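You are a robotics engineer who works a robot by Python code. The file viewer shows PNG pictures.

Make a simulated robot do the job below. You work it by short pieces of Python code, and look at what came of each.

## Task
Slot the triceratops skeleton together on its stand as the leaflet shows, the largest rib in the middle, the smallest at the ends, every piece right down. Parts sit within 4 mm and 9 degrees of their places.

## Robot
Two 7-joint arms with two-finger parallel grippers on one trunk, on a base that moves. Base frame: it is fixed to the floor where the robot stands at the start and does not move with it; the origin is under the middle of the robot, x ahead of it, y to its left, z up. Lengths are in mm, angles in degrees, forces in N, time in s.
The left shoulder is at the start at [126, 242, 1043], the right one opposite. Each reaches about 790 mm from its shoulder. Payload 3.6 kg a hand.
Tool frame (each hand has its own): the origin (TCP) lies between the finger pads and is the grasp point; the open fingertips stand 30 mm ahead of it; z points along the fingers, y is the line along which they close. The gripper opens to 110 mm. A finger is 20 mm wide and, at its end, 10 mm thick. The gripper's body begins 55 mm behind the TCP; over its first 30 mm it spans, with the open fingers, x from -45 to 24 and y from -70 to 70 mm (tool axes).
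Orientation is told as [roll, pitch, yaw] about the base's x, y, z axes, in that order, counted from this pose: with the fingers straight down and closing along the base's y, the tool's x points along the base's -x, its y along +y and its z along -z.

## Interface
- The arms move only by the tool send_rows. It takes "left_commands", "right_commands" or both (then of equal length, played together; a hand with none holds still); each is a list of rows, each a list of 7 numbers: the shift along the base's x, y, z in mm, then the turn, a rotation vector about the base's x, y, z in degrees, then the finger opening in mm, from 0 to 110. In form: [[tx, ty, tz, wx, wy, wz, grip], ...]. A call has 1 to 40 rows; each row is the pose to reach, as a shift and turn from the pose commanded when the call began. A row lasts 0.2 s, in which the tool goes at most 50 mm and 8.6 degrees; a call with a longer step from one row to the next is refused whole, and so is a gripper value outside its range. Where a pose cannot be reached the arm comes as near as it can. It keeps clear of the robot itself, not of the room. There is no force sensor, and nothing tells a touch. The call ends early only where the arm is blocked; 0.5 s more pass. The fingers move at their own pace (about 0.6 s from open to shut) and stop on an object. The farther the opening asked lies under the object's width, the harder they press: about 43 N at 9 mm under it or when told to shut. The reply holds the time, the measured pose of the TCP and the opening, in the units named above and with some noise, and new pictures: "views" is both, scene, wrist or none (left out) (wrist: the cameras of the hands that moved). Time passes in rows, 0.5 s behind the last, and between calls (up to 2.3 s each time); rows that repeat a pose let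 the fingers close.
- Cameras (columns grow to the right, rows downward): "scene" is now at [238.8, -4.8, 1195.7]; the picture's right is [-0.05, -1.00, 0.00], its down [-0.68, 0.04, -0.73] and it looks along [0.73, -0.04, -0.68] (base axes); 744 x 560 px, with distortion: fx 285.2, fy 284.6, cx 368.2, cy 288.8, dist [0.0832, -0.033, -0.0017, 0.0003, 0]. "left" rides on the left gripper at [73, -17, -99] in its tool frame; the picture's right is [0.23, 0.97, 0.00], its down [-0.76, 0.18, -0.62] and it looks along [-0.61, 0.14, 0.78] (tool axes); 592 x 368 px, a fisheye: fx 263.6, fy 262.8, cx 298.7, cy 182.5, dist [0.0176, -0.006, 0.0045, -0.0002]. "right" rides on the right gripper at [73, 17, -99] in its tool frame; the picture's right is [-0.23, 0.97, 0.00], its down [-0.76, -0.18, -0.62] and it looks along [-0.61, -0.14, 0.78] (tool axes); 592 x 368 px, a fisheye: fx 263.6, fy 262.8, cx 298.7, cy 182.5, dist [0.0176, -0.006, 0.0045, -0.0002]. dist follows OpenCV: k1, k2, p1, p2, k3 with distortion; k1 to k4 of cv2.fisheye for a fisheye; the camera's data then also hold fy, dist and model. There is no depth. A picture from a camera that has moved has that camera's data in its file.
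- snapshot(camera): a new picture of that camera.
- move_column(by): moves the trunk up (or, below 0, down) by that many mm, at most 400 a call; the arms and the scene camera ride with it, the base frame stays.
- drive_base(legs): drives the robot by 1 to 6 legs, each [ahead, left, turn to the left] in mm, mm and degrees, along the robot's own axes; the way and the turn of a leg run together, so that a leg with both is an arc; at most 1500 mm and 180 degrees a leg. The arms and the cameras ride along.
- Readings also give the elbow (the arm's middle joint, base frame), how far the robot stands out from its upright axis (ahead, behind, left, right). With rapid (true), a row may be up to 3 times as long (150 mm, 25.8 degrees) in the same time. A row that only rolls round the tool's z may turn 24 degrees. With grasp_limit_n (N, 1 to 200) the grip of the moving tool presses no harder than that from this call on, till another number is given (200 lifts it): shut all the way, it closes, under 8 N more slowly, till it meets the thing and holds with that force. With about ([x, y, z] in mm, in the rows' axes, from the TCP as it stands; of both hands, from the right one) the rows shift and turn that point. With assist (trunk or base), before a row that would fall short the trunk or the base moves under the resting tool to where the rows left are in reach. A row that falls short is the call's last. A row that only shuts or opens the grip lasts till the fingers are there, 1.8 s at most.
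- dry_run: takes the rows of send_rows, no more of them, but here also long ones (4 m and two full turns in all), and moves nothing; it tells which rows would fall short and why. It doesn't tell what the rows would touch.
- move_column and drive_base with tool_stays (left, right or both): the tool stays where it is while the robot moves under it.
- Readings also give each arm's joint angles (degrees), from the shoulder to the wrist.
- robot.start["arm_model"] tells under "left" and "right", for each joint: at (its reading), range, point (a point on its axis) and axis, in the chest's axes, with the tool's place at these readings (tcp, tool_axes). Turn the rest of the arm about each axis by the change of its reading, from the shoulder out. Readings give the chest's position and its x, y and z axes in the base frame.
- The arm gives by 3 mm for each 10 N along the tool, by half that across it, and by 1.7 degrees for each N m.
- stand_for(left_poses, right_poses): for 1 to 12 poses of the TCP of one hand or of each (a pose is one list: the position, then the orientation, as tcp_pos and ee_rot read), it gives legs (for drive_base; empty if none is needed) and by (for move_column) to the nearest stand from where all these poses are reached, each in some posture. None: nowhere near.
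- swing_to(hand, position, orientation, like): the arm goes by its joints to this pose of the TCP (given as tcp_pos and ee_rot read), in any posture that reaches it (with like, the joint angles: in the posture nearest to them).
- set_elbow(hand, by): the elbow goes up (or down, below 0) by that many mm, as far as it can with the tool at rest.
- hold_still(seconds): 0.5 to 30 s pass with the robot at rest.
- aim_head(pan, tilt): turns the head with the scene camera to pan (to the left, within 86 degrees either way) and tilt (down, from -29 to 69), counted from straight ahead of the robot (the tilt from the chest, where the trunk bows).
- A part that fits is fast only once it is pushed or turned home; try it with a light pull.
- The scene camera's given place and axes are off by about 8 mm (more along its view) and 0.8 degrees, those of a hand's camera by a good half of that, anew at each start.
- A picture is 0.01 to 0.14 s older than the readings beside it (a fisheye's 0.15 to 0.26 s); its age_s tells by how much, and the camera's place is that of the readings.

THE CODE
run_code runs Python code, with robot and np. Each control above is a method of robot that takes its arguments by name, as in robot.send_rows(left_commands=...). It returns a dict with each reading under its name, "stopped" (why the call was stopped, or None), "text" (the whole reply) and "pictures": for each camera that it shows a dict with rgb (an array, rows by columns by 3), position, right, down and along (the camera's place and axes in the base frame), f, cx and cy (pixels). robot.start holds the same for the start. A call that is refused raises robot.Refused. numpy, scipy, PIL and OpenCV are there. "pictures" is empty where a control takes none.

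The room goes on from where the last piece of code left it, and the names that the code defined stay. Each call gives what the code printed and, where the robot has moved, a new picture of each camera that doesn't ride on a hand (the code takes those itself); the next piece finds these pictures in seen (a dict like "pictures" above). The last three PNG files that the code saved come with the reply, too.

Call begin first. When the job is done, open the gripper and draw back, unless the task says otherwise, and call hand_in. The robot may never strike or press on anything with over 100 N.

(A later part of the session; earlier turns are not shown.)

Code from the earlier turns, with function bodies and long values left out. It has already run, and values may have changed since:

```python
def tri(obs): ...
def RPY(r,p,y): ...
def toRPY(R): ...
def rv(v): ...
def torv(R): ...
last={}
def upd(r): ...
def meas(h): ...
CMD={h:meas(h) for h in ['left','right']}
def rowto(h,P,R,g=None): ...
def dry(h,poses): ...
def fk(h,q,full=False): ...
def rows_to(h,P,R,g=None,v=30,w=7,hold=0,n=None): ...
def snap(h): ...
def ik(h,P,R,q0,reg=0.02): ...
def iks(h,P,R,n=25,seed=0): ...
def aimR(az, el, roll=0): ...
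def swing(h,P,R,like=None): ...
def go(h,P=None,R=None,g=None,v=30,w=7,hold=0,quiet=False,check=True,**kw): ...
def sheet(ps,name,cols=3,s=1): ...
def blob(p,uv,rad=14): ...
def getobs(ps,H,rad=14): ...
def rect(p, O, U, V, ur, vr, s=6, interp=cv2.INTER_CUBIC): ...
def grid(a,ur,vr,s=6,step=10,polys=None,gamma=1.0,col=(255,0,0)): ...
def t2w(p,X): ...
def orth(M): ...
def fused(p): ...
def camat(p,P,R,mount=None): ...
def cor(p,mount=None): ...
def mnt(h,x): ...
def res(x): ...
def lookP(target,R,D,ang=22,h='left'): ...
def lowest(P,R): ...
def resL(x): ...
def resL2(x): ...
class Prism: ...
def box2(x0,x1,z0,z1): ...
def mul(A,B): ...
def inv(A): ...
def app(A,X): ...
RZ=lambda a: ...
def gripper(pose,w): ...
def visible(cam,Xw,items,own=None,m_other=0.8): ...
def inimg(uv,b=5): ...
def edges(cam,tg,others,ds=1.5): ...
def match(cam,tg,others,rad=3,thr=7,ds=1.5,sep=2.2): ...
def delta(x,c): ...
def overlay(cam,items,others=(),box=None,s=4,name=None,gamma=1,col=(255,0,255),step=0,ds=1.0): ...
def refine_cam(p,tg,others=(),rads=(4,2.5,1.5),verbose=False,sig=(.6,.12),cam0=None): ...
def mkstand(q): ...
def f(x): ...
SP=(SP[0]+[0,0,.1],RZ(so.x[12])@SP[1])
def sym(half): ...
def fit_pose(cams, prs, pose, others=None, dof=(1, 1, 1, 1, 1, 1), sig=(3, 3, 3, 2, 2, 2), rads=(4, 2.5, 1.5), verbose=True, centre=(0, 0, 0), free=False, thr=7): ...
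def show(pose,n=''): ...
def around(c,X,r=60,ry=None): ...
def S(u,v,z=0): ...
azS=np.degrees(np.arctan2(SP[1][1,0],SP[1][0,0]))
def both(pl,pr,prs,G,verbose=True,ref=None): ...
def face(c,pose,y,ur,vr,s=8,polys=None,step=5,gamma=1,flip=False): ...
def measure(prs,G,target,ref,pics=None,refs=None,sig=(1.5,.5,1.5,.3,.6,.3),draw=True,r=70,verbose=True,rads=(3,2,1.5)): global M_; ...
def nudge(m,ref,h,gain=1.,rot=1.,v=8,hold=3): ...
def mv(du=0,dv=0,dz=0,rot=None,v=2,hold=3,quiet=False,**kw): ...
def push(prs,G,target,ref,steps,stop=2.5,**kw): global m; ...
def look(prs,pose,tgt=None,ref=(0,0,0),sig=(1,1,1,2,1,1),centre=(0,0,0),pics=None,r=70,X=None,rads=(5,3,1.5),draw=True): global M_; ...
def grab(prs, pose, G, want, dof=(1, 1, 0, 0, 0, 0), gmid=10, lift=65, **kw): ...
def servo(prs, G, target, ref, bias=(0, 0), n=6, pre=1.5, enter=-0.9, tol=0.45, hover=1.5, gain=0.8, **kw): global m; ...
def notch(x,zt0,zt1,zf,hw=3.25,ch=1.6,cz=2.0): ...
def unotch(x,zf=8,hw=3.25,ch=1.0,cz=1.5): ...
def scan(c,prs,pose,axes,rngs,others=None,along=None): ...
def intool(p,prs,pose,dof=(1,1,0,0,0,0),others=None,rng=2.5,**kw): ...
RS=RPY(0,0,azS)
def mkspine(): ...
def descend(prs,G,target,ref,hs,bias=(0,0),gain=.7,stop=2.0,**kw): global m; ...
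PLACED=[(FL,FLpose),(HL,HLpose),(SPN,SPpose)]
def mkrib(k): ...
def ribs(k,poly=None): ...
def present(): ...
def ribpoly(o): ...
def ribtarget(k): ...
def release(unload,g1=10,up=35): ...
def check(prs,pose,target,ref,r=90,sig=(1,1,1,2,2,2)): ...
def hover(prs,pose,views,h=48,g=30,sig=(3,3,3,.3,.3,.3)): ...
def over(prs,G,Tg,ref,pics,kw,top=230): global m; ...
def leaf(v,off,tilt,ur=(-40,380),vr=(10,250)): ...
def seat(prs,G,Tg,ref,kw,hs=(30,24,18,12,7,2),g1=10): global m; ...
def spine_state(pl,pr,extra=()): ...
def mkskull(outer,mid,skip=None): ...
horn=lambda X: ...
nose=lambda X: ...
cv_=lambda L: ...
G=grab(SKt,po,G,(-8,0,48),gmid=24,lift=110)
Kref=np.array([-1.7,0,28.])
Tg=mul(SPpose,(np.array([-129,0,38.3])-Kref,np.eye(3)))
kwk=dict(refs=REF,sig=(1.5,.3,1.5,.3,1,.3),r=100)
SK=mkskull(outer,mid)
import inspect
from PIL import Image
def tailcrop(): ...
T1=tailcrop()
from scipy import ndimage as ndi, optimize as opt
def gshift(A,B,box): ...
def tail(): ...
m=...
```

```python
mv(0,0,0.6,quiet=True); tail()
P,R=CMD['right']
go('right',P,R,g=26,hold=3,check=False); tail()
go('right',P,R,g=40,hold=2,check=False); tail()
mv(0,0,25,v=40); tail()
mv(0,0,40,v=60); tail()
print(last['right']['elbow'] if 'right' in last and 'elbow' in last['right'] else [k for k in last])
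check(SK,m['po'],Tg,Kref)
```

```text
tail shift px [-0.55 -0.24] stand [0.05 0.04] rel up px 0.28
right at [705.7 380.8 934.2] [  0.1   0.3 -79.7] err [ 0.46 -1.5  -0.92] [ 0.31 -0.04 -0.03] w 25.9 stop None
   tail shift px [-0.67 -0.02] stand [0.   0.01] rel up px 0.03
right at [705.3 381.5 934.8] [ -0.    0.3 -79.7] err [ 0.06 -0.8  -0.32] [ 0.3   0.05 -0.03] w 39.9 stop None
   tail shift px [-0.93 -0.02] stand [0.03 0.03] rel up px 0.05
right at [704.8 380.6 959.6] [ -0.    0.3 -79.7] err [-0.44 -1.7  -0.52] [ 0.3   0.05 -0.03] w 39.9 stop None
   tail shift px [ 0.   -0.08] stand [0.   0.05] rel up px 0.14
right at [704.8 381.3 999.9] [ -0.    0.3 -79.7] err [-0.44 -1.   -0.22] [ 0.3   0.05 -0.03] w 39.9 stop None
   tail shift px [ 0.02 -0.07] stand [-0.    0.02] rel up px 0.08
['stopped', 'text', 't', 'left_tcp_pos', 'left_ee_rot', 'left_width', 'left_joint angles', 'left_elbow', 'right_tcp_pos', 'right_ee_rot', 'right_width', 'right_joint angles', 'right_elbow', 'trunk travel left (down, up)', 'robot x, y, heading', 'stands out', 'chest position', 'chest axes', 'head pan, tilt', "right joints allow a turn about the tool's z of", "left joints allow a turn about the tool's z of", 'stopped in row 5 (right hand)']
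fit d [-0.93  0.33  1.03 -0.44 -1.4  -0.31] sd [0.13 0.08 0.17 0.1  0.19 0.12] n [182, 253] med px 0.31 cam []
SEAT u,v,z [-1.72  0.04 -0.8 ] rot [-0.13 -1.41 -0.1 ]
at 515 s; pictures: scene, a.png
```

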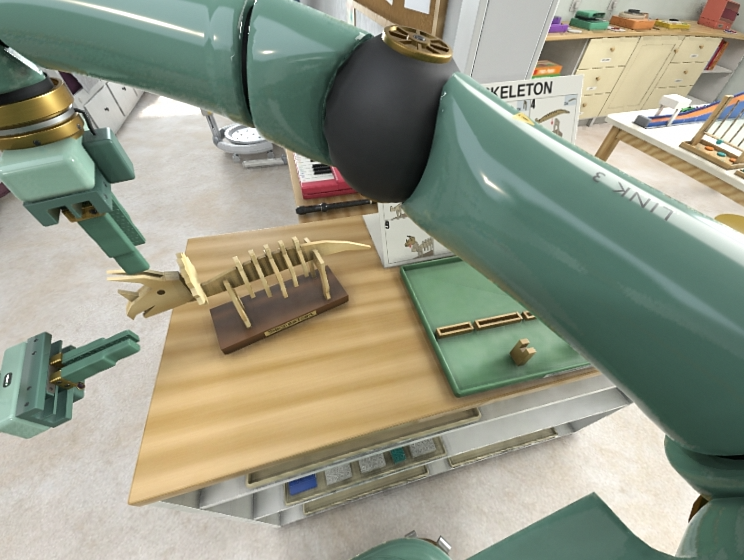

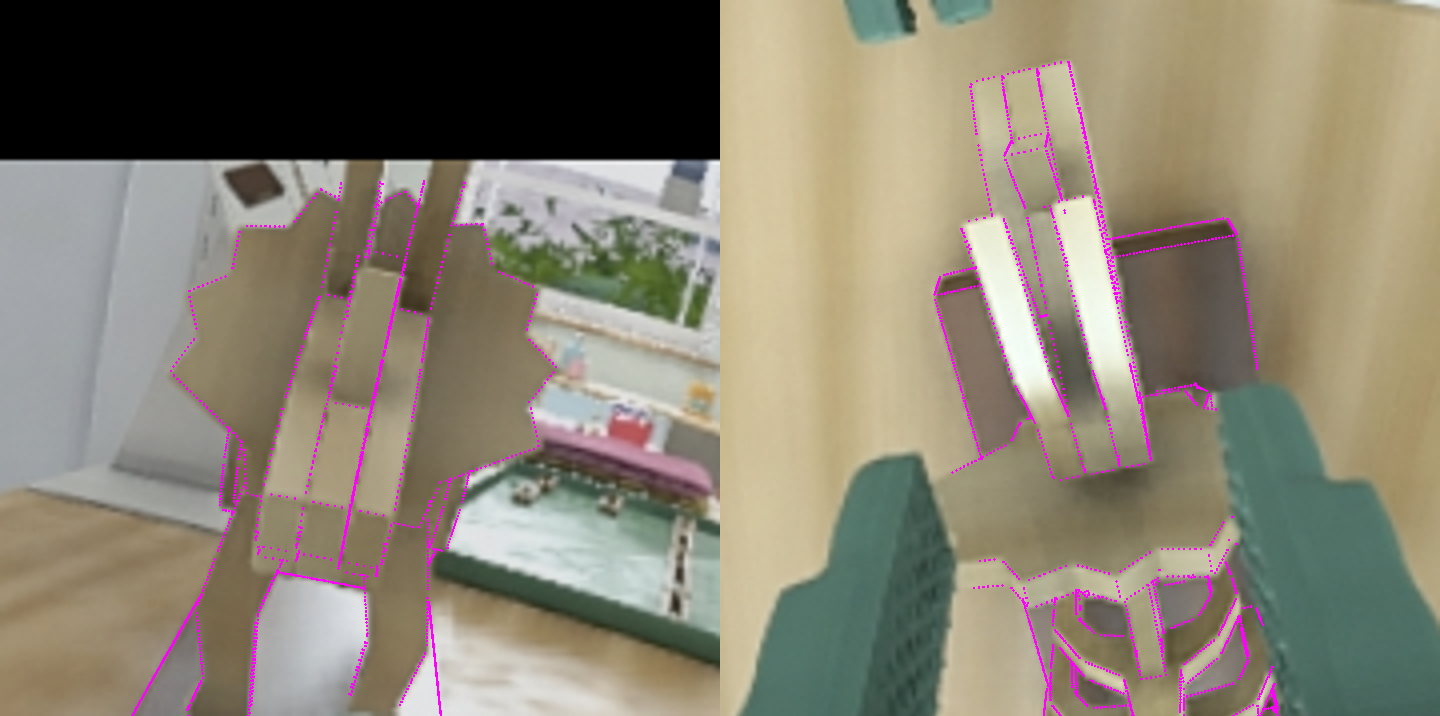

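```python
go('left',S(-250,-25,55),aimR(azS,-6))
go('left',S(-245,-80,65),aimR(azS+8,-3))
go('left',S(-180,-125,85),aimR(azS+20,0))
go('left',S(-125,-120,90),aimR(azS+25,0),hold=2)
pl=snap('left')
Image.fromarray(pl['rgb']).resize((1776,1104),Image.BICUBIC).save('b.png')
r=check(SK,m['po'],Tg,Kref)
tail()
```

```text
left at [659.  490.6 857.6] [-178.8   84.3  -78.4] err [-0.9   1.03 -0.86] [ 0.32 -0.06  0.08] w 6.0 stop None
left at [605.9 474.3 868.9] [178.7  87.2 -73.1] err [-0.79 -0.48  0.44] [ 0.17  0.12 -0.13] w 6.0 stop None
left at [572.9 403.7 887.8] [  86.8   89.9 -153.1] err [-1.17  0.93 -0.66] [-0.05  0.09 -0.23] w 6.0 stop None
left at [588.9 351.5 893.2] [-17.8  89.8 107.3] err [ 0.04  1.94 -0.26] [ 0.19  0.06 -0.23] w 6.0 stop None
fit d [-0.18  0.51 -1.41  0.01  0.91 -0.67] sd [0.08 0.08 0.14 0.1  0.19 0.12] n [226, 209] med px 0.31 cam []
SEAT u,v,z [-0.98  0.25 -3.25] rot [ 0.31  0.9  -0.45]
   tail shift px [-0.01 -0.44] stand [ 0.04 -0.12] rel up px 0.32
at 518 s; pictures: scene, b.png, a.png
```

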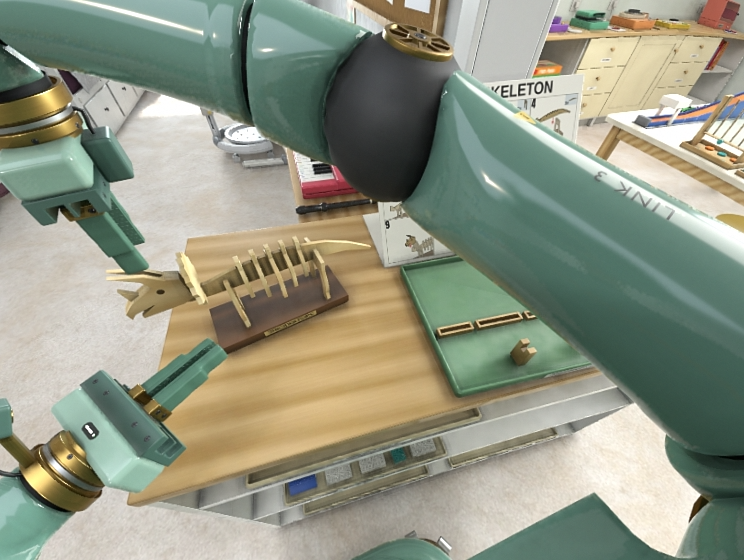

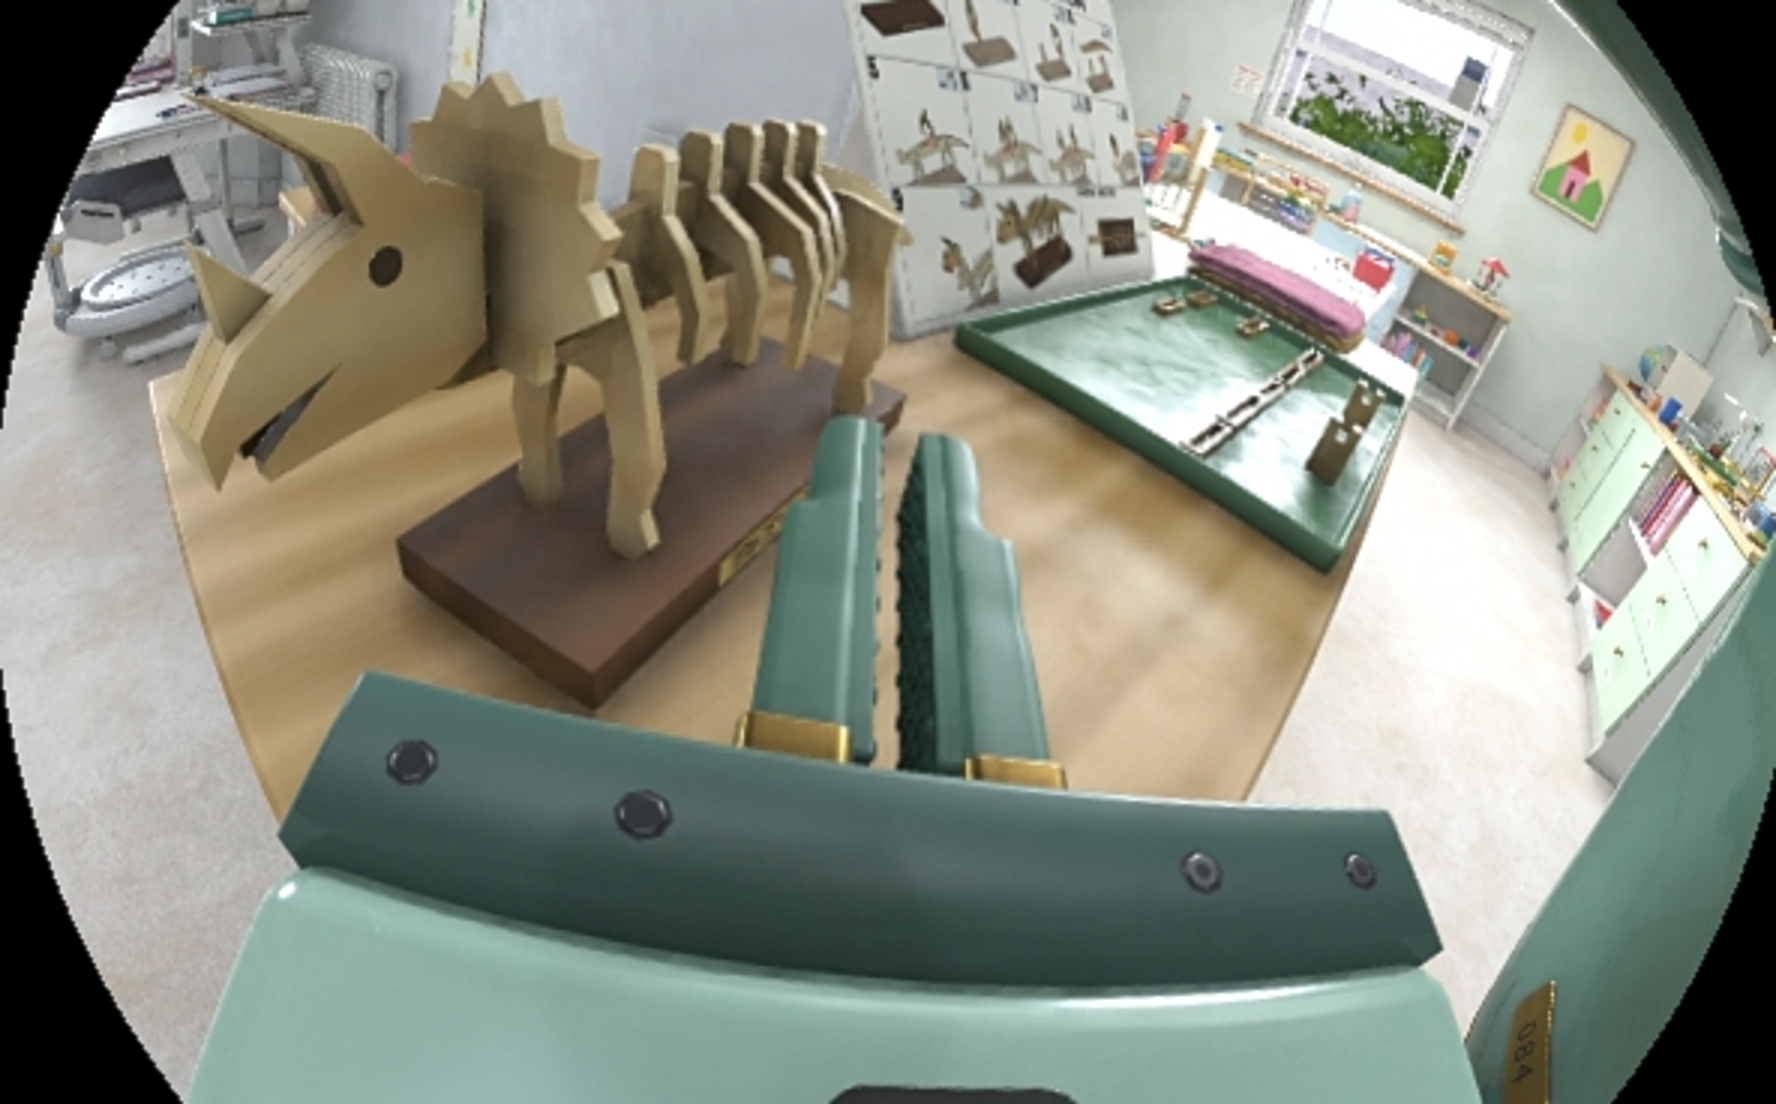

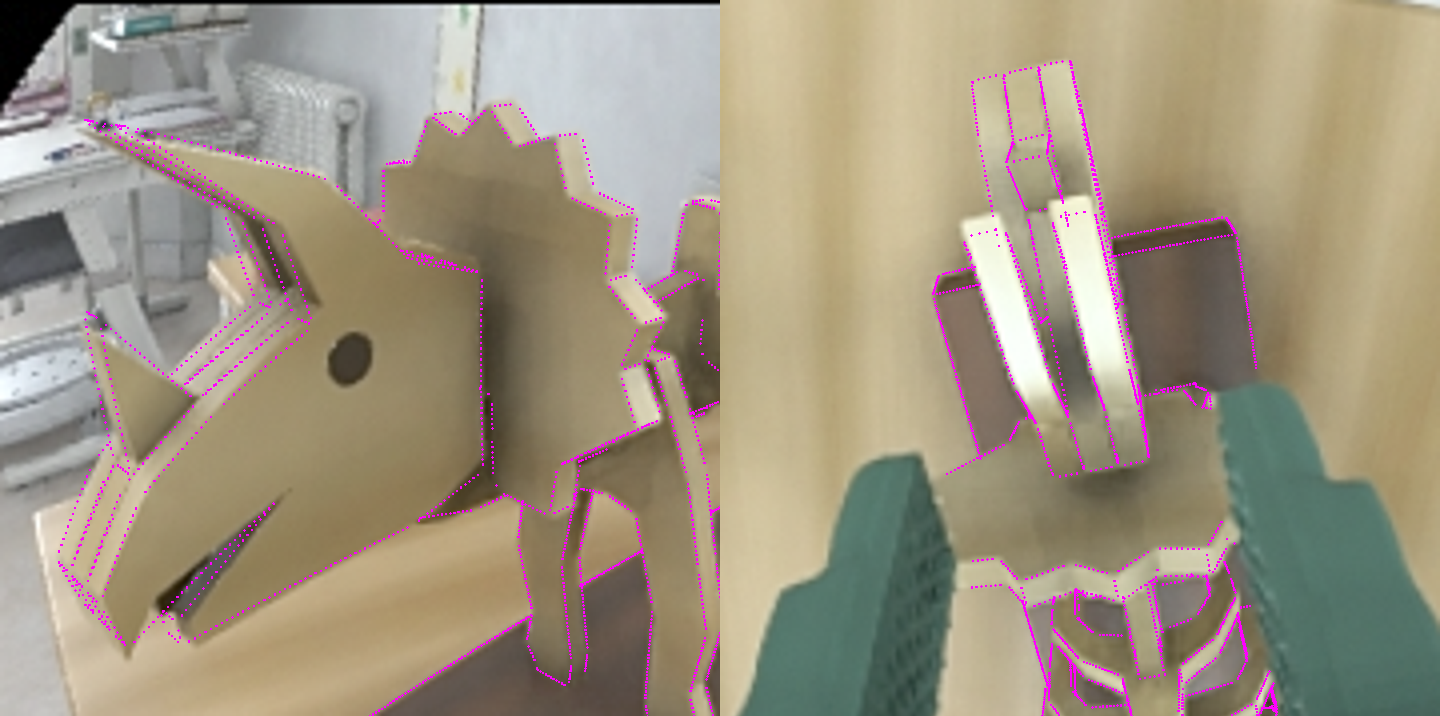

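```python
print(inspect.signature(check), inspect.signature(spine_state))
pl=snap('left'); pr=snap('right')
spine_state(pl,pr,[(q,m['po']) for q in SK])
robot.hold_still(seconds=5)
tail()
pl=snap('left'); pr=snap('right')
spine_state(pl,pr,[(q,m['po']) for q in SK])
rows=robot.dry_run(left_commands=[[0,0,0,0,0,0,6]])
go('left',S(-90,-135,85),aimR(azS+50,0),hold=2)
go('left',S(-50,-125,75),aimR(azS+65,-3),hold=2)
pl=snap('left'); pr=snap('right')
Image.fromarray(pl['rgb']).resize((1776,1104),Image.BICUBIC).save('b.png')
spine_state(pl,pr,[(q,m['po']) for q in SK])
print(last['left_elbow'],last['right_elbow'])
```

```text
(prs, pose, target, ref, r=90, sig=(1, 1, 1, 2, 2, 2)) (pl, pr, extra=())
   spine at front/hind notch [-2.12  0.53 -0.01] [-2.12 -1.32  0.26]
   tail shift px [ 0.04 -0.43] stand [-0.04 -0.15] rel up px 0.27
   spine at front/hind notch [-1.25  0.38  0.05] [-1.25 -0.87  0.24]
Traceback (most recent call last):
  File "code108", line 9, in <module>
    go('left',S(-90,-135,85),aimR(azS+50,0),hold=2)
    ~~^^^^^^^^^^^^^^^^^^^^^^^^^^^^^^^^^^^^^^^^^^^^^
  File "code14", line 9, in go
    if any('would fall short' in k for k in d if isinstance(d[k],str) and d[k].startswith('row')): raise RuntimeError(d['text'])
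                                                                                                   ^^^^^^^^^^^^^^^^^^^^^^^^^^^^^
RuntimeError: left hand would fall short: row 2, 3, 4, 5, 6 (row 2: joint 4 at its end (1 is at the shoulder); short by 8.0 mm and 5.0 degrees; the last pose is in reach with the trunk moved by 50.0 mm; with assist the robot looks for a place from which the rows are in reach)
at 523 s; pictures: scene
```

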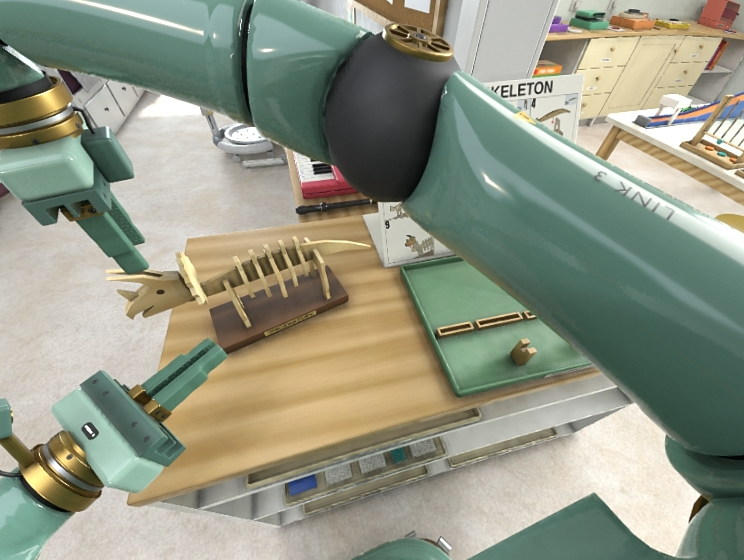

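```python
go('right',S(-140,-25,212),RS,g=40)
go('right',S(-90,-60,250),RS,g=40)
go('right',S(40,-50,260),RS,g=40,hold=2)
print(last['right_elbow'])
for P,az,el in [(S(-60,-95,85),35,0),(S(-40,-90,80),45,-3),(S(-20,-85,75),50,-5)]:
    try:
        go('left',P,aimR(azS+az,el),hold=2)
    except Exception as e:
        print(str(e)[:200]); break
pl=snap('left'); pr=snap('right')
Image.fromarray(pl['rgb']).resize((1776,1104),Image.BICUBIC).save('b.png')
Image.fromarray(pr['rgb']).resize((1776,1104),Image.BICUBIC).save('c.png')
spine_state(pl,pr,[(q,m['po']) for q in SK])
```

```text
right at [ 680.7  381.3 1014.8] [  0.2   0.3 -79.8] err [ 1.07 -0.05 -0.66] [ 0.33 -0.14 -0.13] w 39.9 stop None
right at [ 653.5  325.4 1052.4] [  0.2   0.3 -79.7] err [-0.66 -0.48 -1.06] [ 0.33 -0.14 -0.03] w 39.9 stop None
right at [ 686.1  199.3 1062. ] [ -0.    0.3 -79.7] err [-1.21 -0.48 -1.46] [ 0.3   0.05 -0.03] w 39.9 stop None
[578.3, -51.6, 1151.3]
left at [625.5 291.4 889.4] [ 121.7   89.8 -103.4] err [0.39 1.31 0.94] [-0.19  0.05 -0.43] w 6.0 stop None
left at [633.7 272.9 883.3] [-177.7   87.2  -32.5] err [ 0.09  1.59 -0.16] [ 0.21  0.1  -0.13] w 6.0 stop None
left at [641.2 252.4 878.7] [-179.5   85.3  -29.4] err [-0.92 -0.13  0.24] [ 0.18  0.24 -0.23] w 6.0 stop None
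   spine at front/hind notch [-1.22  0.13  0.08] [-1.22  0.18  0.62]
at 529 s; pictures: scene, b.png, c.png
```

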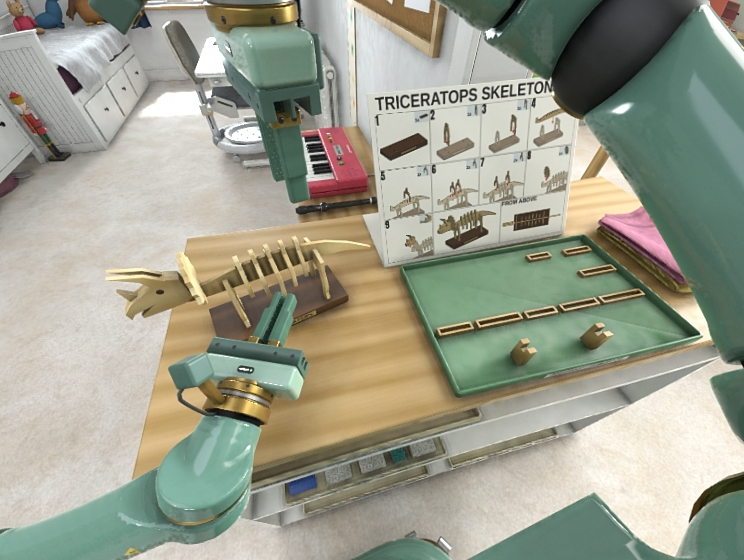

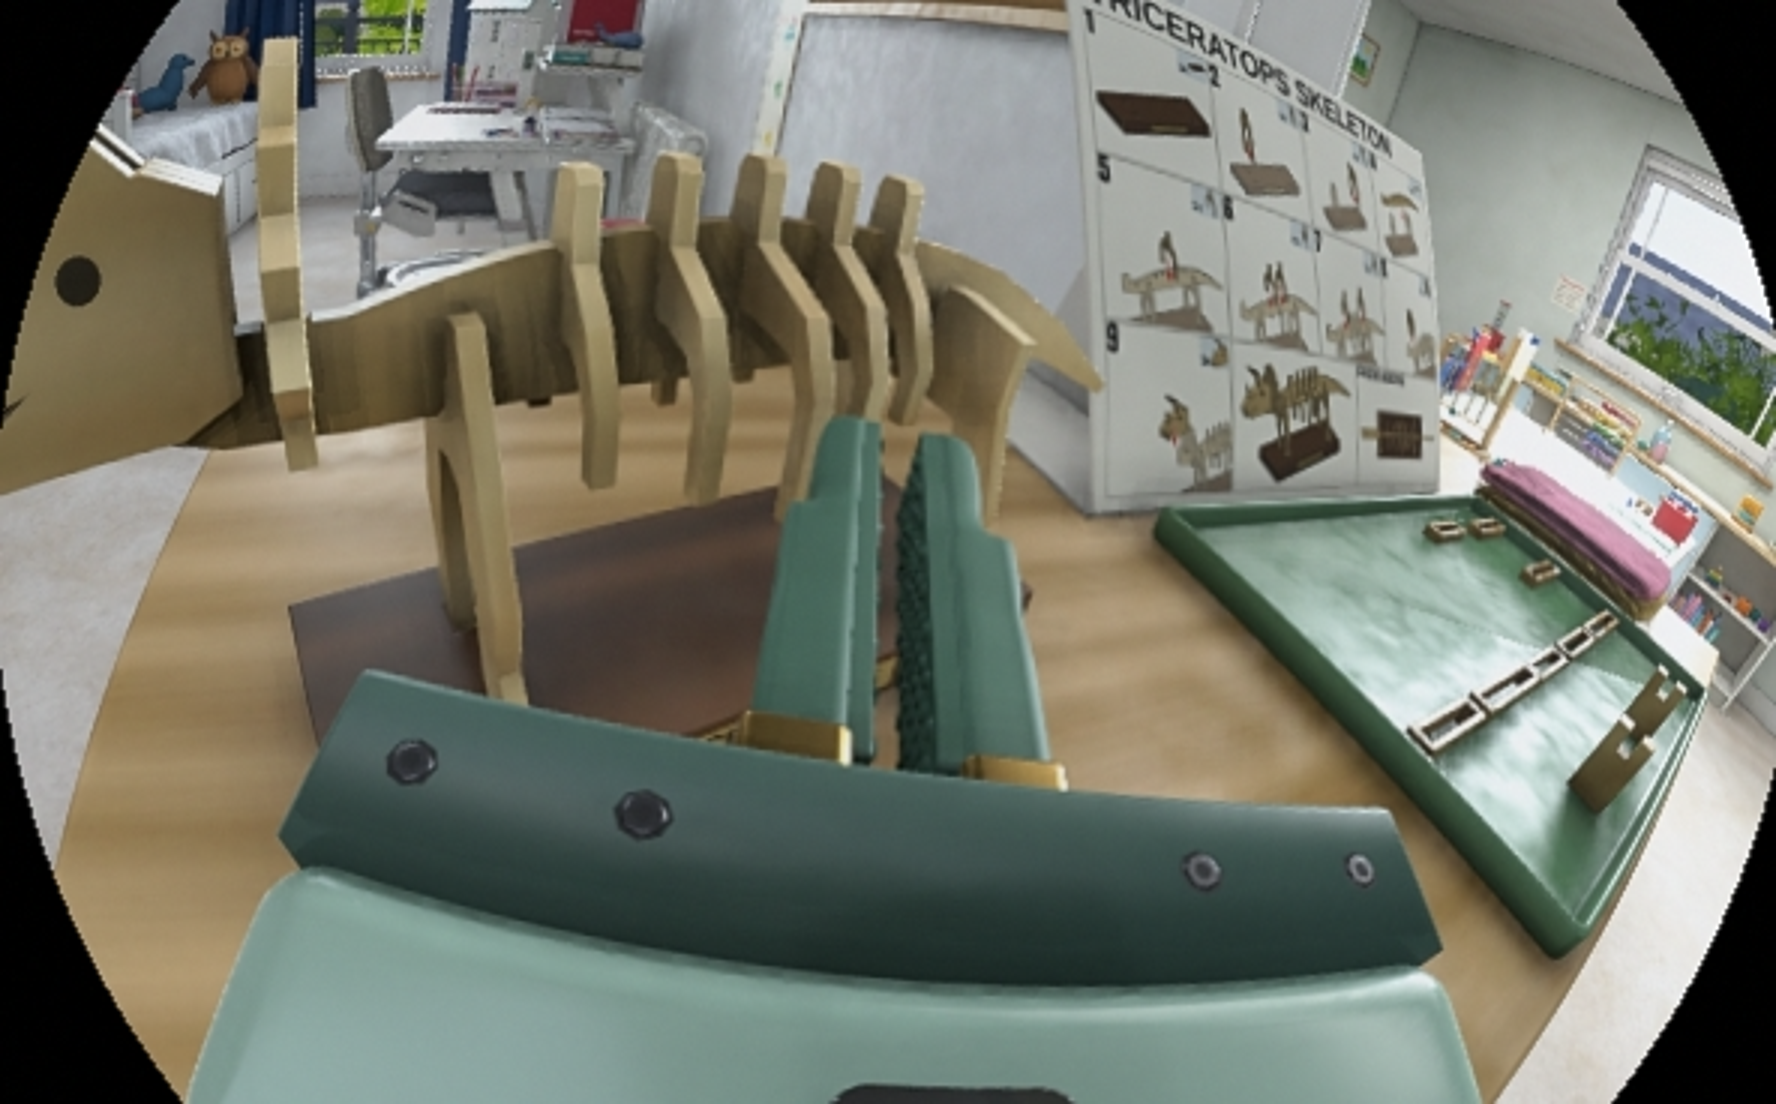

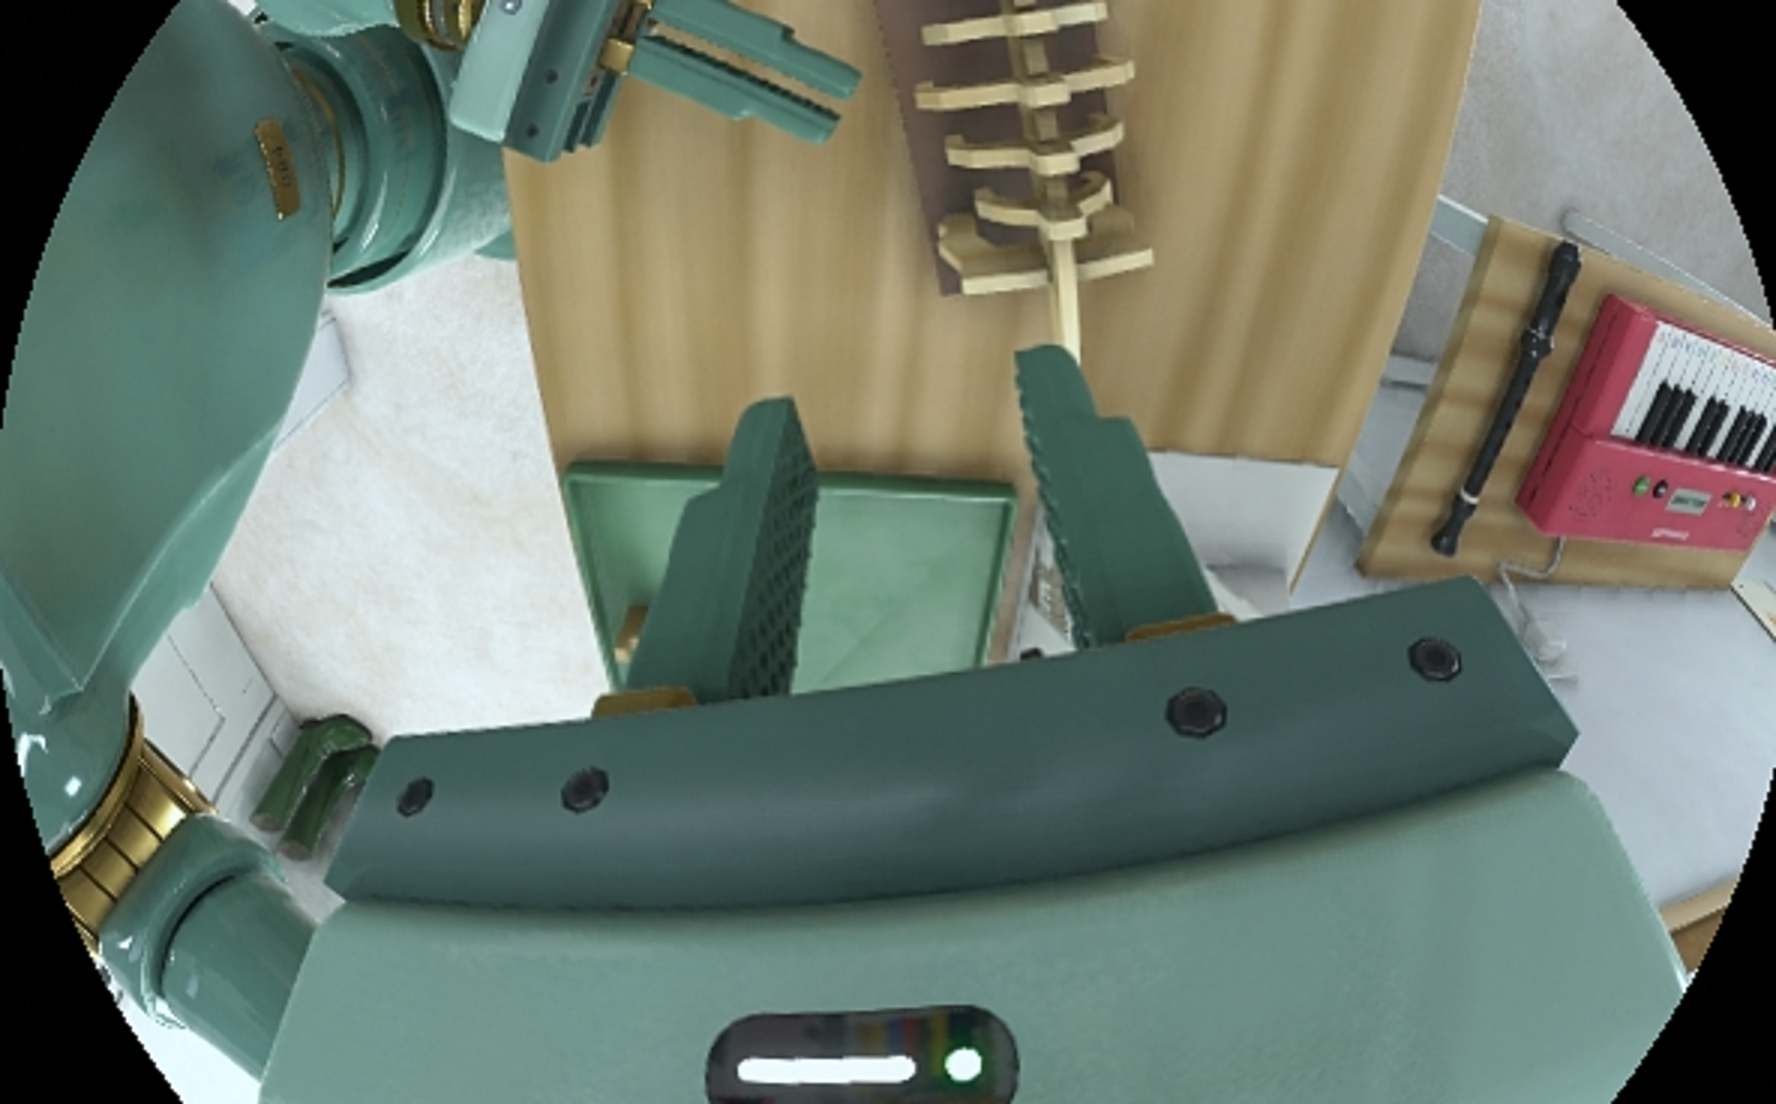

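```python
A=snap('left')['rgb'].copy(); Ta=tailcrop()
robot.hold_still(seconds=15)
B=snap('left')['rgb'].copy(); Tb=tailcrop()
for n,box in [('tail',(305,75,372,135)),('stand',(92,170,150,215)),('skull',(20,40,85,150)),('ribs',(180,45,310,90))]:
    print(n,np.round(gshift(A,B,box),2))
print('scene tail',np.round(gshift(Ta,Tb,(118,16,173,38)),2))
print(type(PLACED),len(PLACED))
for it in PLACED: print(type(it),[type(x) for x in it] if isinstance(it,(list,tuple)) else '')
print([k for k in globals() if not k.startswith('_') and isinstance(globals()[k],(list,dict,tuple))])
im=np.vstack([A[:250,:400],B[:250,:400],np.clip(128+2*(A[:250,:400].astype(int)-B[:250,:400].astype(int)),0,255).astype(np.uint8)])
Image.fromarray(im).resize((1000,1875),Image.BICUBIC).save('b.png')
```

```text
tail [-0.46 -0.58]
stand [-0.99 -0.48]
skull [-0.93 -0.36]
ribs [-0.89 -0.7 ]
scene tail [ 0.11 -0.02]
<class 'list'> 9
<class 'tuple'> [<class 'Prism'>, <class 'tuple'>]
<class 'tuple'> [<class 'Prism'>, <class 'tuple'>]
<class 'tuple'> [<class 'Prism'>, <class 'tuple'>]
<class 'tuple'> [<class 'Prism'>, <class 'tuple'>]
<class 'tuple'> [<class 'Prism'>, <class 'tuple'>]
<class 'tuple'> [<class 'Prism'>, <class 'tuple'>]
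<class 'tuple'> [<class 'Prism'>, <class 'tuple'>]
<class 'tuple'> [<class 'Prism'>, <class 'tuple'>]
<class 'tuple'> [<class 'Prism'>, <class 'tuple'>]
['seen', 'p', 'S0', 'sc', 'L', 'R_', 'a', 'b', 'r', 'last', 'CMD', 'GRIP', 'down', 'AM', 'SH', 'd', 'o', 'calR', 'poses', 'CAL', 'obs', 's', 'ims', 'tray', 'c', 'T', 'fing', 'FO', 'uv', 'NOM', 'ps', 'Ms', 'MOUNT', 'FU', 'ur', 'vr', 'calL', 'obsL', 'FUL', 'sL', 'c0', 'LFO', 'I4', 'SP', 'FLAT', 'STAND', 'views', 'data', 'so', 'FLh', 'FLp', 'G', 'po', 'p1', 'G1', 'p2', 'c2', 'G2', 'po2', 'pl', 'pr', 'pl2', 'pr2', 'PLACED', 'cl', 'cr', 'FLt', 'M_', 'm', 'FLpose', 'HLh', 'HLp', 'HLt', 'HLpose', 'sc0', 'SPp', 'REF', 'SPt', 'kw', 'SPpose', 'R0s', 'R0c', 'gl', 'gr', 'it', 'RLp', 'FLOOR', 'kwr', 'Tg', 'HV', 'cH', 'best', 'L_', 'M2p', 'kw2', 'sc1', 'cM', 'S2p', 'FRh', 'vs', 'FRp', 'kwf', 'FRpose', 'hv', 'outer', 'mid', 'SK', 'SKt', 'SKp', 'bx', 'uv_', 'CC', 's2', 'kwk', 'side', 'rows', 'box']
at 544 s; pictures: scene, b.png
```

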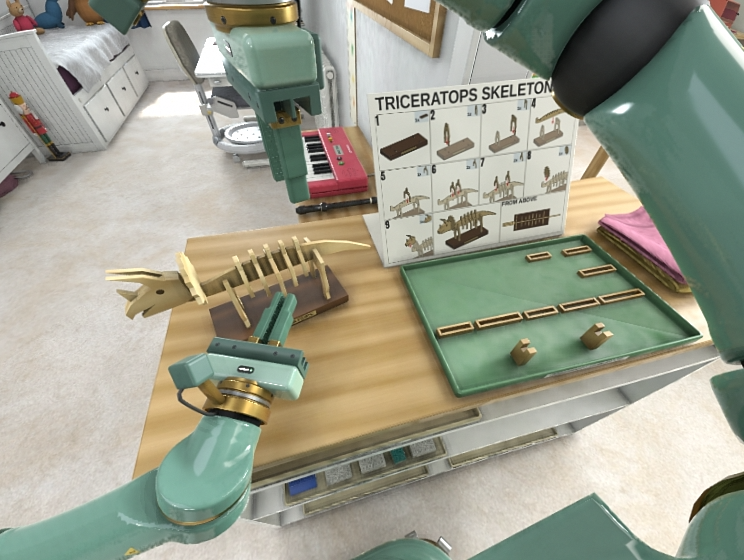

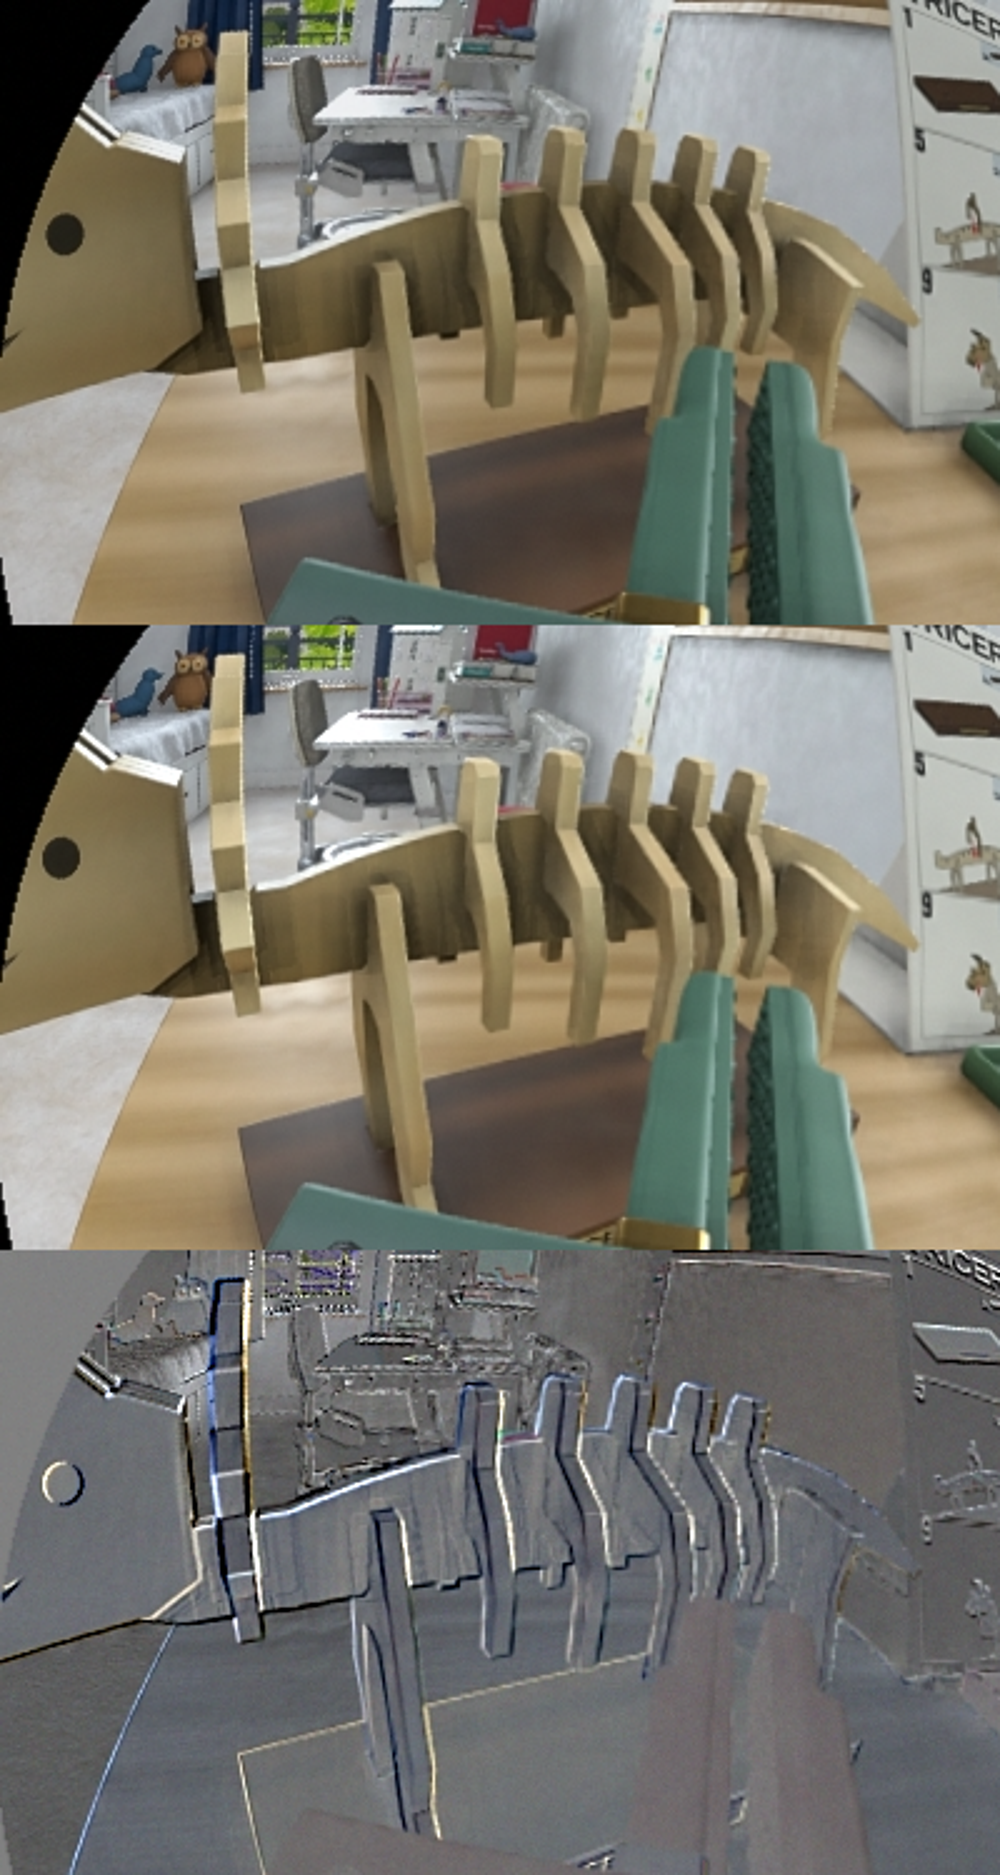

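```python
go('right',S(-50,-20,250),RS,g=60,hold=2)
names=['front legs','hind legs','spine','rib1','rib2','rib3','rib4','rib5','frill']
PL0=list(PLACED)
for n,(q,po) in zip(names,PL0):
    print(n, 'origin in stand', np.round(SP[1].T@(po[0]-SP[0]),1) if np.shape(SP[1])==(3,3) else np.round(SP[0].T@(po[1]-SP[1]),1))
    PLACED[:]=[x for x in PL0 if x[0] is not q or x[1] is not po]+[(k,m['po']) for k in SK]
    try: check([q],po,po,np.array([0,0,0.]))
    except Exception as e: print('err',e)
PLACED[:]=PL0
pl=snap('left'); pr=snap('right')
spine_state(pl,pr,[(q,m['po']) for q in SK])
Image.fromarray(pr['rgb']).resize((1776,1104),Image.BICUBIC).save('c.png')
```

```text
right at [ 699.   291.5 1052.6] [  0.    0.2 -79.7] err [-1.69 -2.2  -0.86] [ 0.2   0.04 -0.03] w 59.5 stop None
front legs origin in stand [-67.3   0.1  93.7]
numpy/_core/fromnumeric.py:3860: RuntimeWarning: Mean of empty slice.
  return _methods._mean(a, axis=axis, dtype=dtype,
numpy/_core/_methods.py:144: RuntimeWarning: invalid value encountered in scalar divide
  ret = ret.dtype.type(ret / rcount)
fit d [0. 0. 0. 0. 0. 0.] sd [1. 1. 1. 2. 2. 2.] n [0, 0] med px nan cam []
SEAT u,v,z [0. 0. 0.] rot [0. 0. 0.]
hind legs origin in stand [68.7  0.4 93.4]
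fit d [0. 0. 0. 0. 0. 0.] sd [1. 1. 1. 2. 2. 2.] n [0, 0] med px nan cam []
SEAT u,v,z [0. 0. 0.] rot [0. 0. 0.]
spine origin in stand [ 0.5 -0.  72.5]
fit d [0. 0. 0. 0. 0. 0.] sd [1. 1. 1. 2. 2. 2.] n [0, 0] med px nan cam []
SEAT u,v,z [0. 0. 0.] rot [0. 0. 0.]
rib1 origin in stand [  1.1  -0.  123.3]
fit d [0. 0. 0. 0. 0. 0.] sd [1. 1. 1. 2. 2. 2.] n [0, 0] med px nan cam []
SEAT u,v,z [0. 0. 0.] rot [0. 0. 0.]
rib2 origin in stand [ 22.2  -0.1 123. ]
fit d [0. 0. 0. 0. 0. 0.] sd [1. 1. 1. 2. 2. 2.] n [0, 0] med px nan cam []
SEAT u,v,z [0. 0. 0.] rot [0. 0. 0.]
rib3 origin in stand [-20.6   0.2 122.2]
fit d [0. 0. 0. 0. 0. 0.] sd [1. 1. 1. 2. 2. 2.] n [0, 0] med px nan cam []
SEAT u,v,z [0. 0. 0.] rot [0. 0. 0.]
rib4 origin in stand [ 43.8   0.1 121.2]
fit d [0. 0. 0. 0. 0. 0.] sd [1. 1. 1. 2. 2. 2.] n [0, 0] med px nan cam []
SEAT u,v,z [0. 0. 0.] rot [0. 0. 0.]
rib5 origin in stand [-42.6  -0.5 120.5]
fit d [0. 0. 0. 0. 0. 0.] sd [1. 1. 1. 2. 2. 2.] n [0, 0] med px nan cam []
SEAT u,v,z [0. 0. 0.] rot [0. 0. 0.]
frill origin in stand [-101.6   -0.7  146.1]
fit d [0. 0. 0. 0. 0. 0.] sd [1. 1. 1. 2. 2. 2.] n [0, 0] med px nan cam []
SEAT u,v,z [0. 0. 0.] rot [0. 0. 0.]
   spine at front/hind notch [-1.71 -0.24  0.15] [-1.71 -0.51  0.72]
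at 545 s; pictures: scene, a.png, c.png
```

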